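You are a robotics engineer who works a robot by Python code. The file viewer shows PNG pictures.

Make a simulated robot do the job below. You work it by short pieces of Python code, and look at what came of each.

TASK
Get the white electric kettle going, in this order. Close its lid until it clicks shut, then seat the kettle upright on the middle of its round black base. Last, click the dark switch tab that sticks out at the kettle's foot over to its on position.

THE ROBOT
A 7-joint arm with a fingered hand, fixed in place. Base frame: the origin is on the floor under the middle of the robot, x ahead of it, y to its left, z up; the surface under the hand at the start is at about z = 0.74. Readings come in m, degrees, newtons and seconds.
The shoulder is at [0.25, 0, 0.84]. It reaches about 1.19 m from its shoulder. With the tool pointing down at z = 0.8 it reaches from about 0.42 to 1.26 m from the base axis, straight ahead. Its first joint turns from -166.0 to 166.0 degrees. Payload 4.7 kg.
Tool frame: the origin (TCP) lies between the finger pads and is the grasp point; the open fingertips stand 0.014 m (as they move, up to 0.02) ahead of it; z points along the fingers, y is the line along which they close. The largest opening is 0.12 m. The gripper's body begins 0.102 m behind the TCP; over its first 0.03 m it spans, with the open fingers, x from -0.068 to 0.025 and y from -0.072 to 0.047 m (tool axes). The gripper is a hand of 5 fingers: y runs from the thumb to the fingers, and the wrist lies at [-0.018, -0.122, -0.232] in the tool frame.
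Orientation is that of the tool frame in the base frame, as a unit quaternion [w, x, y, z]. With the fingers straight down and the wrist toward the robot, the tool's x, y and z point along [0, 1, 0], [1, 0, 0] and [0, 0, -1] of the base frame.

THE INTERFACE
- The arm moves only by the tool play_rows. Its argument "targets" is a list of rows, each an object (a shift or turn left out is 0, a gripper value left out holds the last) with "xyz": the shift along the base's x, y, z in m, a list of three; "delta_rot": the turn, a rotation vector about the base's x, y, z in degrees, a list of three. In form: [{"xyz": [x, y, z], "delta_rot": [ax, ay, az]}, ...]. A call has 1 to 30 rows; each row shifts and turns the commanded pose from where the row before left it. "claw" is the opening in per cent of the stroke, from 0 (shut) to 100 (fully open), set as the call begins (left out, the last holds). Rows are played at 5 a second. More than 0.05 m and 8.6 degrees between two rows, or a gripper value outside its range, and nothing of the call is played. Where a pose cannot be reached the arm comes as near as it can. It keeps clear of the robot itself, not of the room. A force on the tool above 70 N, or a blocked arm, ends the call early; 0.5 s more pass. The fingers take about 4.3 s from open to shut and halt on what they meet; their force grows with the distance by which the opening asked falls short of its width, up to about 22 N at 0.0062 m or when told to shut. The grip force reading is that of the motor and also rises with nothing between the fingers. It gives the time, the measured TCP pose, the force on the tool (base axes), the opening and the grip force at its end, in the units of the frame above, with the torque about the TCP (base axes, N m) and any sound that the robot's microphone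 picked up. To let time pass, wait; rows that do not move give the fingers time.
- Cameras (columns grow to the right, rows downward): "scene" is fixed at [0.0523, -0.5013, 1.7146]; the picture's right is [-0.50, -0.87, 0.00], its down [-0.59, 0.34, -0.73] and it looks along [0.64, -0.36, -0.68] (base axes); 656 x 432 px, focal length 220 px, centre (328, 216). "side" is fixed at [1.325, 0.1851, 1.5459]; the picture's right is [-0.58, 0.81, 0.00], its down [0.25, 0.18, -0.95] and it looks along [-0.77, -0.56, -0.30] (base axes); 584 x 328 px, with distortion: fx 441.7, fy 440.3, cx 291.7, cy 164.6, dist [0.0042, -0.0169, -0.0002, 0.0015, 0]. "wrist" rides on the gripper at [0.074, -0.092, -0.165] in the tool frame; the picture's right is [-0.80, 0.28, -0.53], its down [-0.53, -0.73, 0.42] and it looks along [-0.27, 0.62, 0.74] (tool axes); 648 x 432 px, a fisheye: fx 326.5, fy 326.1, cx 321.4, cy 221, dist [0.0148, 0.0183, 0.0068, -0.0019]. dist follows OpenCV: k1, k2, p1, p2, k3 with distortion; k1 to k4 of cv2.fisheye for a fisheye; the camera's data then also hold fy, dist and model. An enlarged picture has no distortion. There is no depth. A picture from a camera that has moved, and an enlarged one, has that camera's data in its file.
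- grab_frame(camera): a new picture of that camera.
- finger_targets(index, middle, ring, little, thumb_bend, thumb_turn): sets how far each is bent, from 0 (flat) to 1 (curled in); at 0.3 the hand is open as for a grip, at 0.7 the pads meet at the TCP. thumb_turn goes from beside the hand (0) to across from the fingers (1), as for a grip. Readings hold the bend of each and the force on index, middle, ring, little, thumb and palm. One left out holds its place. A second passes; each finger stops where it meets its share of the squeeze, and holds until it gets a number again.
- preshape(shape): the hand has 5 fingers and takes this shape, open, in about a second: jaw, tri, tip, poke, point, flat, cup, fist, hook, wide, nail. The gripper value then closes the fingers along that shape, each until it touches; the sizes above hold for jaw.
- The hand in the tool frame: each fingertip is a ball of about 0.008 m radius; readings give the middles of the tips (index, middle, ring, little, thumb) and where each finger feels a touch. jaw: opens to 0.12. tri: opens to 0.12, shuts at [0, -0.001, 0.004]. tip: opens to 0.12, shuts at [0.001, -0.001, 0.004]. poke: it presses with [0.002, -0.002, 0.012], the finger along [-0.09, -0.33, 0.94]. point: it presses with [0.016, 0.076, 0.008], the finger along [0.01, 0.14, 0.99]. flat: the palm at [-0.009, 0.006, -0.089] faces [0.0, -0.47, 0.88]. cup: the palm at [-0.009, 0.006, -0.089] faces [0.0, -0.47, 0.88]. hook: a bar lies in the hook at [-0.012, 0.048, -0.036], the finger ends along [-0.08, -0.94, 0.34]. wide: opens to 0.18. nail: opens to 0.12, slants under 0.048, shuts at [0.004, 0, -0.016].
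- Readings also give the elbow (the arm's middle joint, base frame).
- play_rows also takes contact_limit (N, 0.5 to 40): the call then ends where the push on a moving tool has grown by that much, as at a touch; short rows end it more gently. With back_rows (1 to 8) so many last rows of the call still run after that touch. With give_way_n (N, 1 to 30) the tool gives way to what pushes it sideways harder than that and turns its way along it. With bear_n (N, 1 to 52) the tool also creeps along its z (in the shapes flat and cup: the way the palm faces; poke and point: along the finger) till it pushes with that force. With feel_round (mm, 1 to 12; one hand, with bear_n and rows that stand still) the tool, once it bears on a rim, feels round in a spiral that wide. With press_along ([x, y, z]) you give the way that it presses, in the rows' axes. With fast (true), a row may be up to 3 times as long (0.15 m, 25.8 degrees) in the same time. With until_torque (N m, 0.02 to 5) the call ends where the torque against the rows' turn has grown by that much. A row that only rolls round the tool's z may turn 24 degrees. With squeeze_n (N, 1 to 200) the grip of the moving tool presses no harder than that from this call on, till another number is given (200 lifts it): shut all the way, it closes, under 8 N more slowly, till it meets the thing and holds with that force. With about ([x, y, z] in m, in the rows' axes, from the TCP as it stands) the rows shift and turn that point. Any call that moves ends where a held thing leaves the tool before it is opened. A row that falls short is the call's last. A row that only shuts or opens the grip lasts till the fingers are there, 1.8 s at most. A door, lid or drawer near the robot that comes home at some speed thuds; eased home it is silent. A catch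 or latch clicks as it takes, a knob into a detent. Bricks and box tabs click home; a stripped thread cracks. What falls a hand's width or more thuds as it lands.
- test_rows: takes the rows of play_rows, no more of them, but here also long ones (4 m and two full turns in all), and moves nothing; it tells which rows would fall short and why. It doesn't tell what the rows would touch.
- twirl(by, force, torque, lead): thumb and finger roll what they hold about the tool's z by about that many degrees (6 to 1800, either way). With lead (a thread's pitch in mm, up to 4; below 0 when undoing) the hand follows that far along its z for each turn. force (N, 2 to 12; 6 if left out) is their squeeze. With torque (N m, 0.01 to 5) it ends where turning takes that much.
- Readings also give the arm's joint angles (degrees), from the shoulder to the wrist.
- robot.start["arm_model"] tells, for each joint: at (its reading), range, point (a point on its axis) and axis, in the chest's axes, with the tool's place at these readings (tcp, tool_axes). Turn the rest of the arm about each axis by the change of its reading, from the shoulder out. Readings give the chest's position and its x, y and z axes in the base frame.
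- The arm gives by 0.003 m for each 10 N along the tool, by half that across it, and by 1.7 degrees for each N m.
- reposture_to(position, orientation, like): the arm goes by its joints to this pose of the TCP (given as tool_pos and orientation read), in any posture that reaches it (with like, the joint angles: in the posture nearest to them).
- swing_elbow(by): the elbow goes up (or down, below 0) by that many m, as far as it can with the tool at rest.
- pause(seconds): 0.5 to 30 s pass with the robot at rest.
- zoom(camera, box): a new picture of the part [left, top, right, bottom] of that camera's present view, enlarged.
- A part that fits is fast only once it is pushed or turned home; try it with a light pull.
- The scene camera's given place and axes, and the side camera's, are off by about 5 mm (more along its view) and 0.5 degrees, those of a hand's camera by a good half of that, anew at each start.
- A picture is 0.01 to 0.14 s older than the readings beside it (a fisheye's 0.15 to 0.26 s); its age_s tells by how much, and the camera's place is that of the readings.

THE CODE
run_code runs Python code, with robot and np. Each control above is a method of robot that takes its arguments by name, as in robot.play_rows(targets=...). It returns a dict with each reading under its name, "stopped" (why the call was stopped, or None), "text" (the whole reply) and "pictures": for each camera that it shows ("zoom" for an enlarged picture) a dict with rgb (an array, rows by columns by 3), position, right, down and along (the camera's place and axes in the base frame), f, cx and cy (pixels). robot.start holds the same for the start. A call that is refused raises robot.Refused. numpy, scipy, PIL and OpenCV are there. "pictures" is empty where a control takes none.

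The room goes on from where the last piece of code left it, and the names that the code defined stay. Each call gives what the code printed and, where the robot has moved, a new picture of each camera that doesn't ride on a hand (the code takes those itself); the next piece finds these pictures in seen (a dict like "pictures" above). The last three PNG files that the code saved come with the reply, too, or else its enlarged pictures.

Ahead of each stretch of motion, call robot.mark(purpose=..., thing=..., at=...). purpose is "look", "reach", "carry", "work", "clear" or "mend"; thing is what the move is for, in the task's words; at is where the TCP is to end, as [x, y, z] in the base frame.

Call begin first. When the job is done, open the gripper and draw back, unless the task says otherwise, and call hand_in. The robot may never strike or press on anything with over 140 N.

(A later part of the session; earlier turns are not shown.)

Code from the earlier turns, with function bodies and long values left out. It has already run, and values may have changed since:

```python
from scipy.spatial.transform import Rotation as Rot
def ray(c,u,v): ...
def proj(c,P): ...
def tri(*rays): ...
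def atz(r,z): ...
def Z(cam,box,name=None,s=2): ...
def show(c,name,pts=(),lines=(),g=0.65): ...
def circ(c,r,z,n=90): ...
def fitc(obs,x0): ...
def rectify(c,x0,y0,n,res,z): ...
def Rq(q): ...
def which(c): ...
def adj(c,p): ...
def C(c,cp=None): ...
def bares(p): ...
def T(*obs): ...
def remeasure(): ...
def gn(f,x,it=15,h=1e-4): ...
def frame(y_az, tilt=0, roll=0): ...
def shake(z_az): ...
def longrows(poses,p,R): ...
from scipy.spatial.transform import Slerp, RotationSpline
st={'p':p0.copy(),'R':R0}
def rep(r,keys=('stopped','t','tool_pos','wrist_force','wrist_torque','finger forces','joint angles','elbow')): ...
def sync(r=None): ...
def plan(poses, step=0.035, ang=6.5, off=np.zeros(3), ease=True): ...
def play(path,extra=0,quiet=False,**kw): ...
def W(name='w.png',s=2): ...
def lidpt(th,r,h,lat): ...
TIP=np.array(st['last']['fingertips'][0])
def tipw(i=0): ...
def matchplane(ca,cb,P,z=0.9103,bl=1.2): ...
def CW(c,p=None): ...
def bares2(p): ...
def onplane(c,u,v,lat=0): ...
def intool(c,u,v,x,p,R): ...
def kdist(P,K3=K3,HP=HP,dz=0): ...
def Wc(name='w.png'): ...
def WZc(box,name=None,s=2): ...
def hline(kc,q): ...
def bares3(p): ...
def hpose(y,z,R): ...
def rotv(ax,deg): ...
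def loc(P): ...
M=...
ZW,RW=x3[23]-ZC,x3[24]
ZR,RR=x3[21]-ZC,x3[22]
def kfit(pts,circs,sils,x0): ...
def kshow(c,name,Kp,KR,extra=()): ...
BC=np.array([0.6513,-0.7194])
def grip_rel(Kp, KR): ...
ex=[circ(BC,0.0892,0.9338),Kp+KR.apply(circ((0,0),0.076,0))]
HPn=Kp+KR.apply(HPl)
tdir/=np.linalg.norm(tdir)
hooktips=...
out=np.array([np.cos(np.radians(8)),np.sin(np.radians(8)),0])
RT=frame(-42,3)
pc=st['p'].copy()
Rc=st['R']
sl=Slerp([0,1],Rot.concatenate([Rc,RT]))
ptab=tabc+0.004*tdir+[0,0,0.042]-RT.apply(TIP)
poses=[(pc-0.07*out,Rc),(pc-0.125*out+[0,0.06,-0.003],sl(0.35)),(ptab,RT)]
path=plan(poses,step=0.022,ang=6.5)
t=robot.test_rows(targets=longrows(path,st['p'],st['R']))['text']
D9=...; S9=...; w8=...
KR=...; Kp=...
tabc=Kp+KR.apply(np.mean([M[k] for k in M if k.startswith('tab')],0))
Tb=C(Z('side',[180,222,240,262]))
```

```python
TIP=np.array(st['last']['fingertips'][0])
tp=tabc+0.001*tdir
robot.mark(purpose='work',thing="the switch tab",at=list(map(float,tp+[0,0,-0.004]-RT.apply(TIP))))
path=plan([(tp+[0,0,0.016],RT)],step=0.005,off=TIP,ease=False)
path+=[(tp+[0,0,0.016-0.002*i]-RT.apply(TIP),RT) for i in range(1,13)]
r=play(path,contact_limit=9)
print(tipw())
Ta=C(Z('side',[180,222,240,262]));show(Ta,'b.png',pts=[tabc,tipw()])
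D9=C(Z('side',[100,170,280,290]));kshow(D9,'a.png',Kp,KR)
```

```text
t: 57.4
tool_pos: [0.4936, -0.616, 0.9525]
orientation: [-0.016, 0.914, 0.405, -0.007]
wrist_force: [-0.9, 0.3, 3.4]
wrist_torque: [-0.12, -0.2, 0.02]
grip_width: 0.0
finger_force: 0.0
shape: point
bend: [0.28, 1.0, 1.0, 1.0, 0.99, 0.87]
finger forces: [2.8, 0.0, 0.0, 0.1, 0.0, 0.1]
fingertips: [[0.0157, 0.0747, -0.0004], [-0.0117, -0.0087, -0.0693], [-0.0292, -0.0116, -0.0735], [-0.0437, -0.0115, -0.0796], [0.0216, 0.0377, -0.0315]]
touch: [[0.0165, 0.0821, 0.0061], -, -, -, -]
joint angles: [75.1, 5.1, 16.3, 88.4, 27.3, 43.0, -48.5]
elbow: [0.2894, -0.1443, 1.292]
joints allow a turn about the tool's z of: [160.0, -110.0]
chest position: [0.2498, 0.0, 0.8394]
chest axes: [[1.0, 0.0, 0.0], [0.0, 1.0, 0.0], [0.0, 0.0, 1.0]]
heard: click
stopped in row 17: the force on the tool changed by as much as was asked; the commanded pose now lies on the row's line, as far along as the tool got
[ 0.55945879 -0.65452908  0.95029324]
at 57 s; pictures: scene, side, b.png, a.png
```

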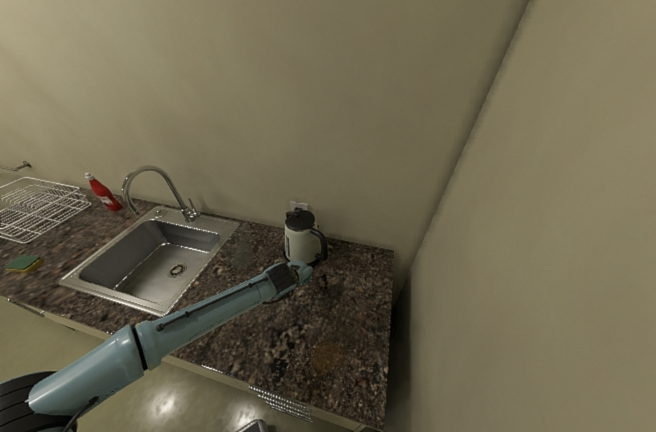

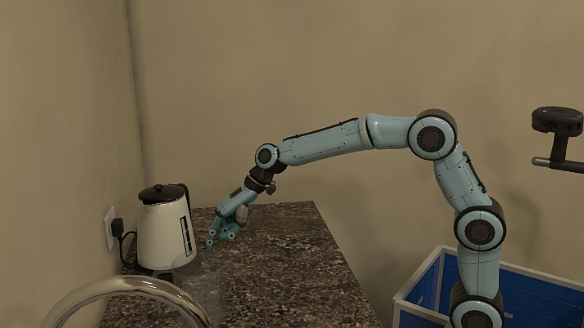

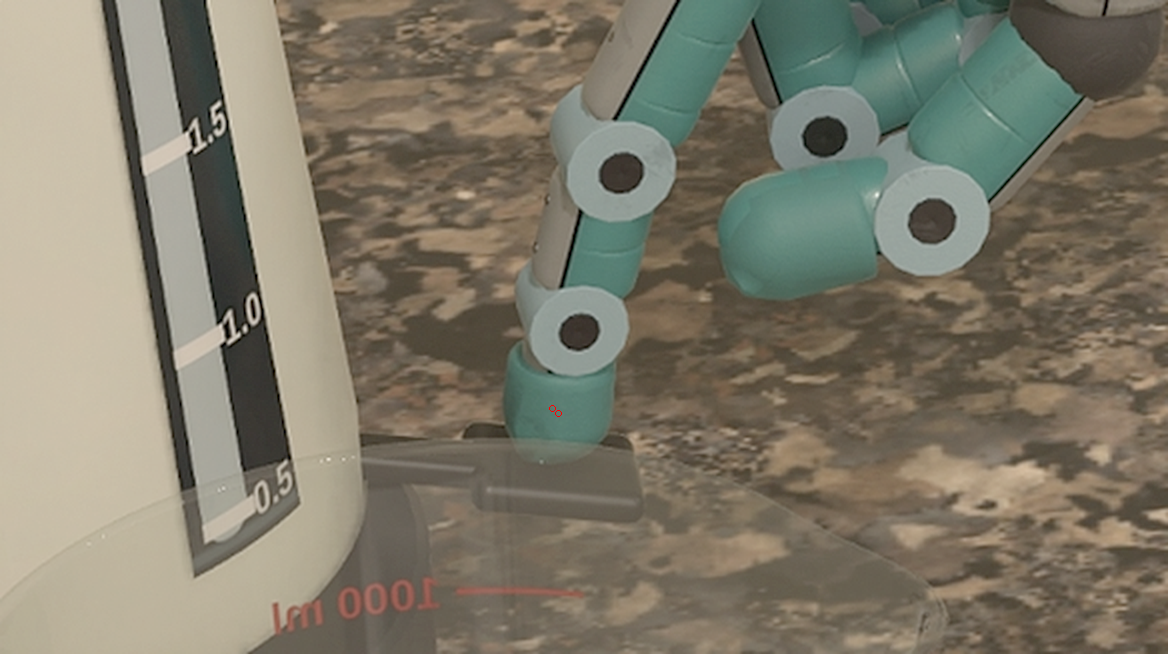

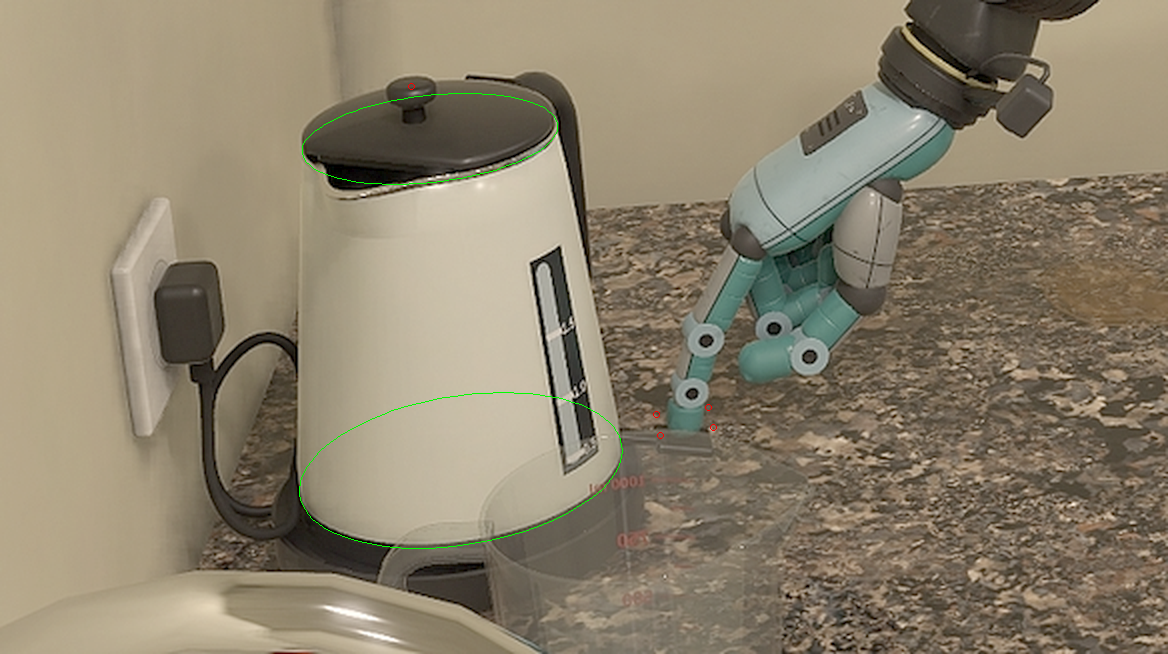

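```python
endp=np.array([0.48,-0.45,1.09])
robot.mark(purpose='clear',thing="the switch tab",at=list(map(float,endp)))
path=plan([(st['p']+[0,0,0.04]+0.008*tdir,RT),(endp,RT)],step=0.028)
r=play(path,claw=100)
Tc=C(Z('side',[180,222,240,262]));show(Tc,'b.png',pts=[tabc])
S10=C(Z('scene',[260,195,370,300],None));show(S10,'a.png')
w9=Wc()
```

```text
t: 60.2
tool_pos: [0.4826, -0.4496, 1.0877]
orientation: [-0.028, 0.914, 0.405, -0.011]
wrist_force: [0.3, 0.5, -1.4]
wrist_torque: [0.03, 0.0, -0.01]
grip_width: 0.0
finger_force: 0.0
shape: point
bend: [0.28, 1.0, 1.0, 1.0, 0.99, 0.87]
finger forces: [0.0, 0.0, 0.1, 0.1, 0.0, 0.1]
fingertips: [[0.0169, 0.0752, -0.0001], [-0.0117, -0.0087, -0.0693], [-0.0292, -0.0116, -0.0735], [-0.0437, -0.0115, -0.0796], [0.0216, 0.0377, -0.0315]]
joint angles: [70.3, -13.0, 11.0, 97.1, 18.4, 55.9, -34.5]
elbow: [0.2426, 0.019, 1.3211]
joints allow a turn about the tool's z of: [140.0, -100.0]
chest position: [0.2499, 0.0, 0.8394]
chest axes: [[1.0, 0.0, -0.0001], [0.0, 1.0, 0.0001], [0.0001, -0.0001, 1.0]]
at 60 s; pictures: scene, side, b.png, a.png, w.png
```

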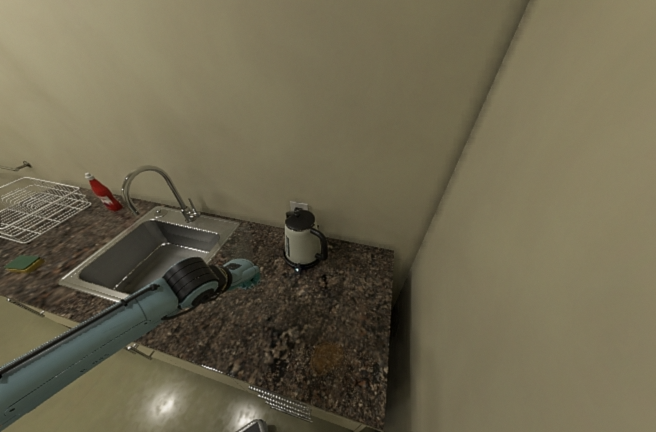

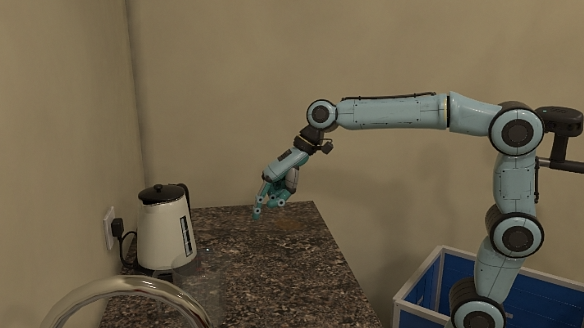

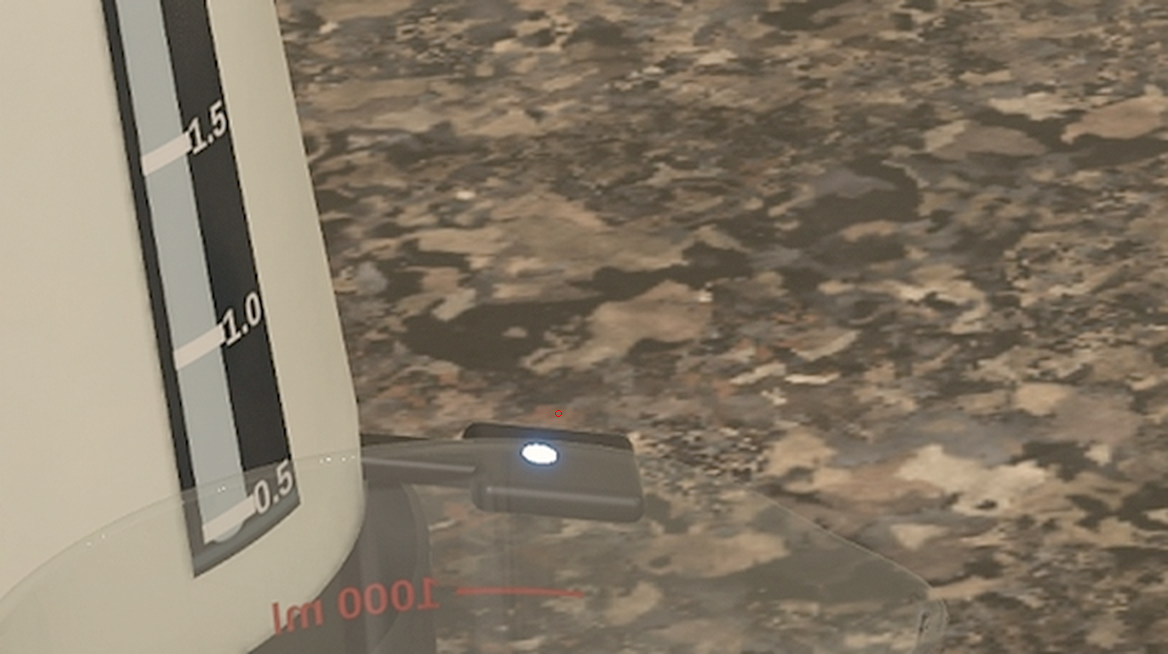

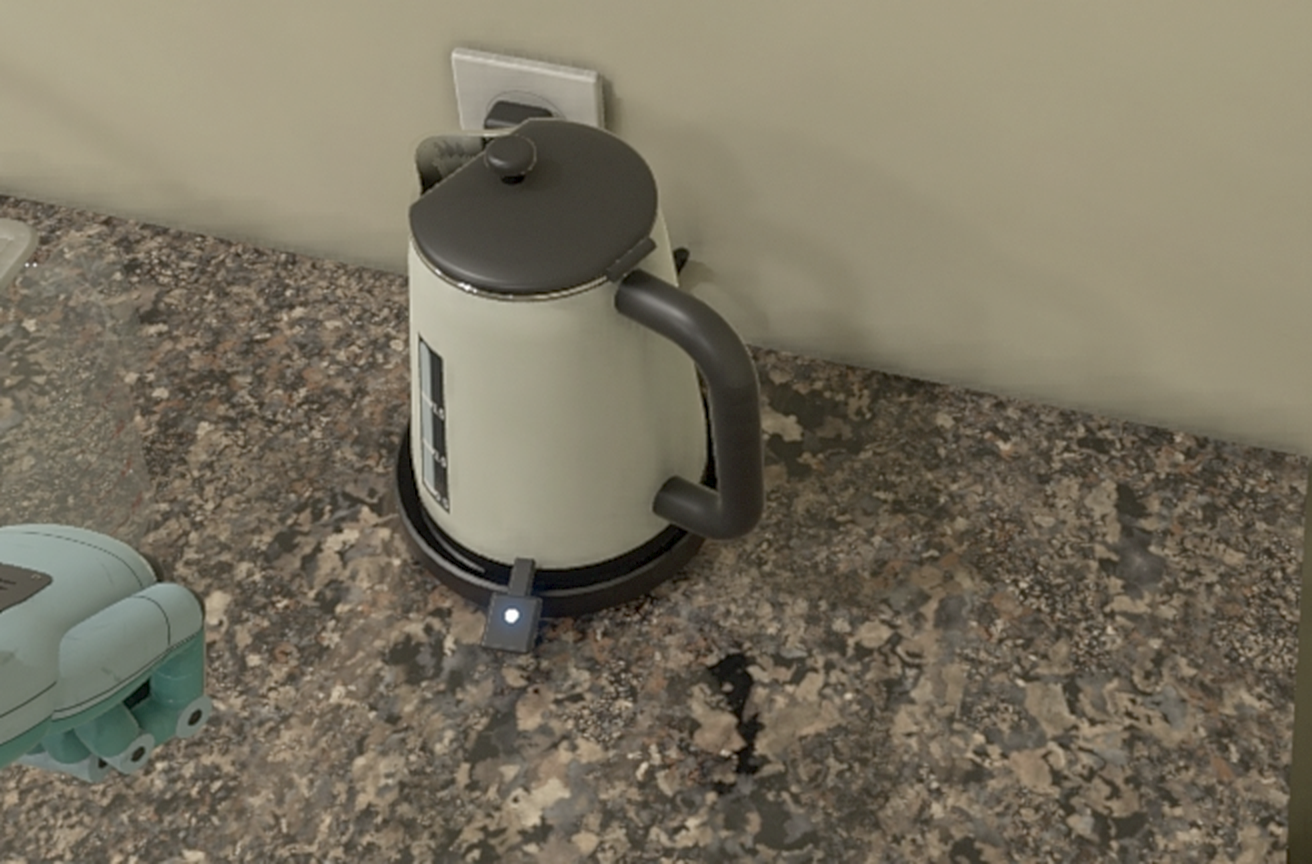

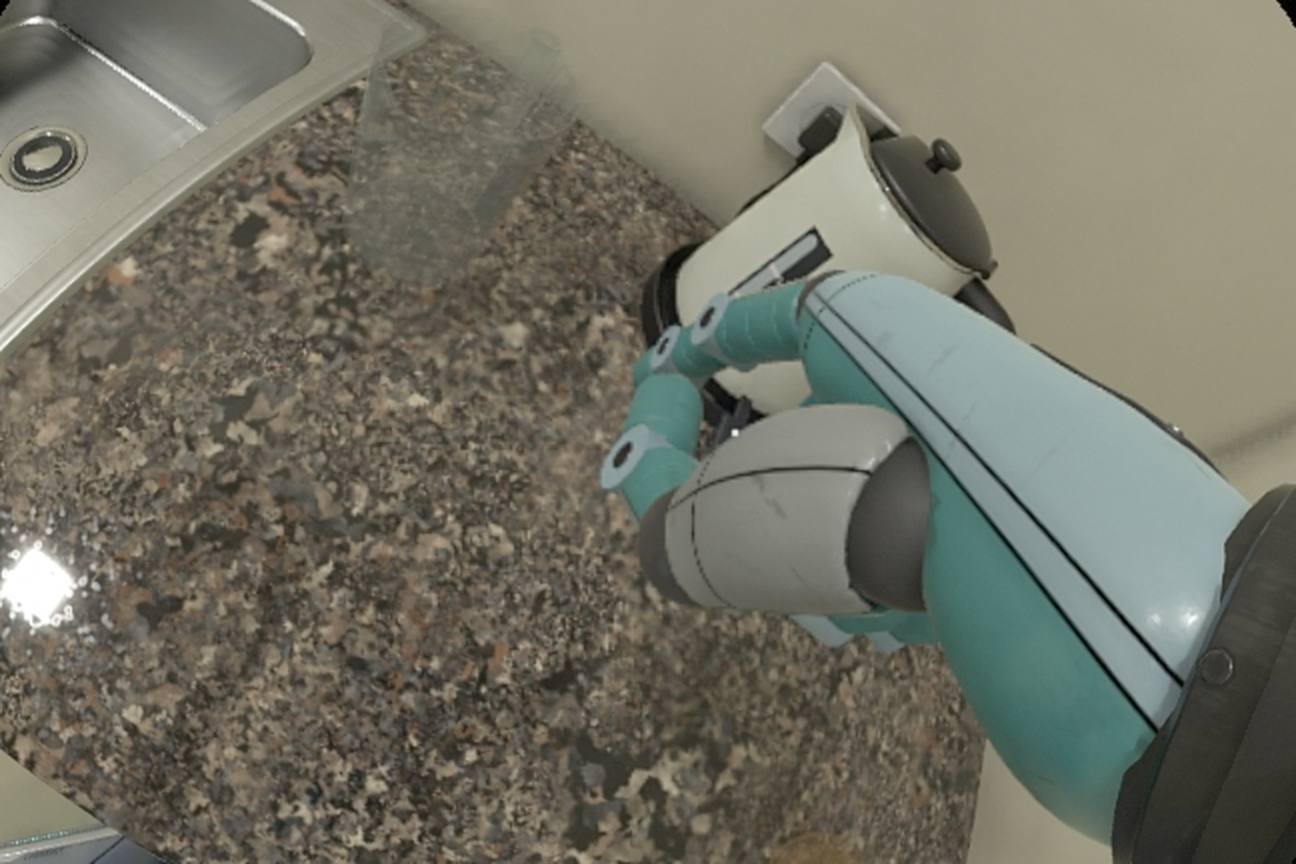

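```python
robot.mark(purpose='clear',thing="the kettle",at=list(map(float,endp)))
r=robot.preshape(shape='jaw');rep(r)
D11=C(Z('side',[100,170,280,290]));kshow(D11,'b.png',Kp,KR,[circ(BC,0.0892,0.9338)])
show(C(Z('scene',[140,190,420,432])),'a.png')
```

```text
t: 61.1
tool_pos: [0.4826, -0.4497, 1.0876]
orientation: [-0.028, 0.914, 0.406, -0.011]
wrist_force: [0.5, 0.2, 0.5]
wrist_torque: [0.0, -0.01, 0.04]
grip_width: 0.1102
finger_force: 0.0
shape: jaw
bend: [0.31, 0.37, 0.37, 0.39, 0.32, 0.96]
finger forces: [0.0, 0.1, 0.0, 0.1, 0.0, 0.0]
fingertips: [[0.0071, 0.067, 0.0036], [-0.0134, 0.0575, 0.0047], [-0.0325, 0.0572, 0.0032], [-0.0516, 0.0559, -0.017], [0.0015, -0.0641, 0.0033]]
joint angles: [70.3, -12.9, 11.0, 97.1, 18.4, 56.0, -34.5]
elbow: [0.2416, 0.0205, 1.3249]
chest position: [0.2499, 0.0, 0.8394]
chest axes: [[1.0, 0.0, -0.0001], [0.0, 1.0, 0.0001], [0.0001, -0.0001, 1.0]]
at 61 s; pictures: scene, side, b.png, a.png
```

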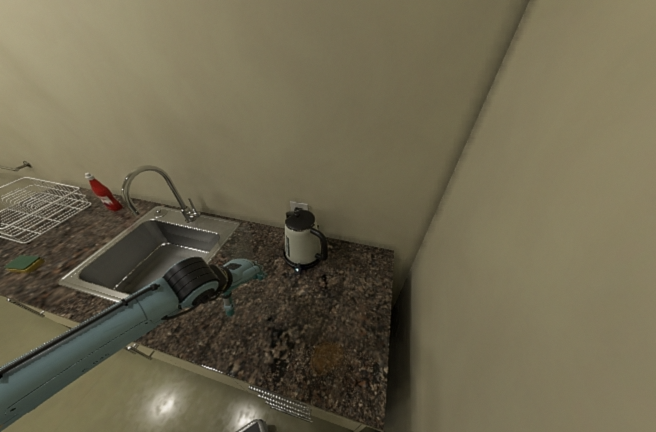

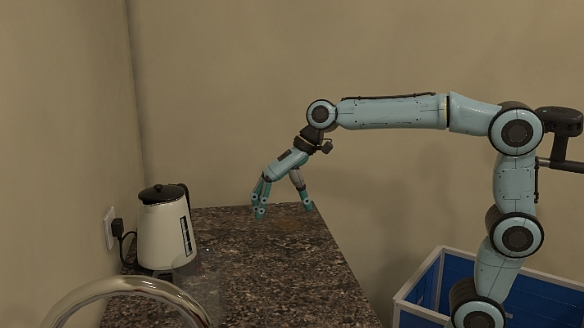

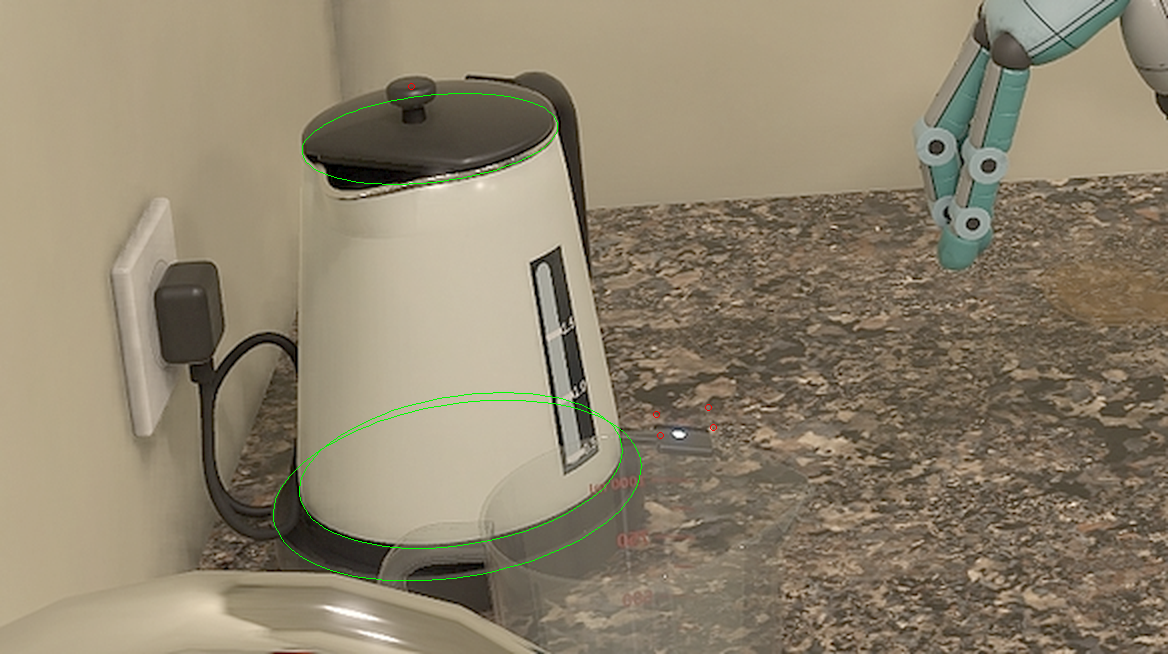

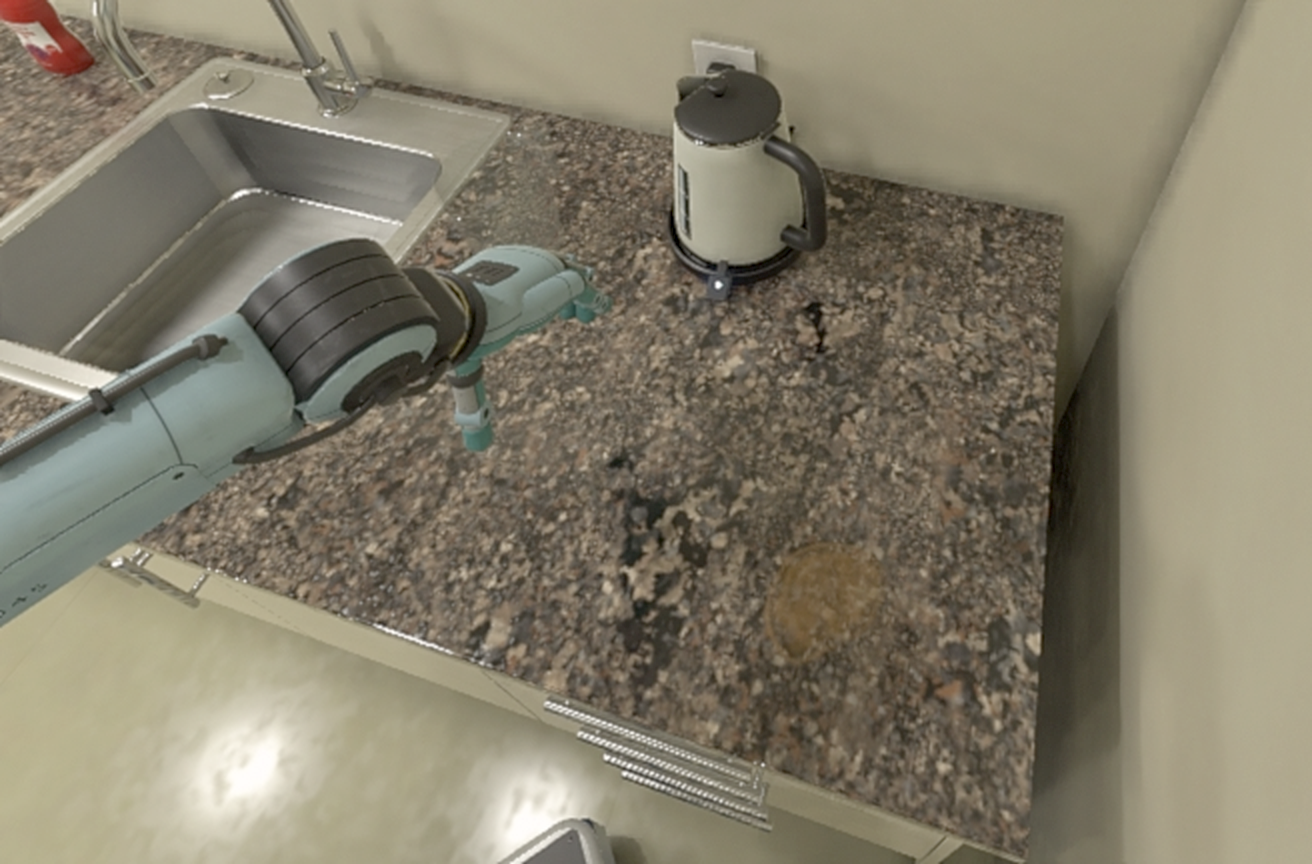

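Request:
hand_in()

```text
Handed in.
```

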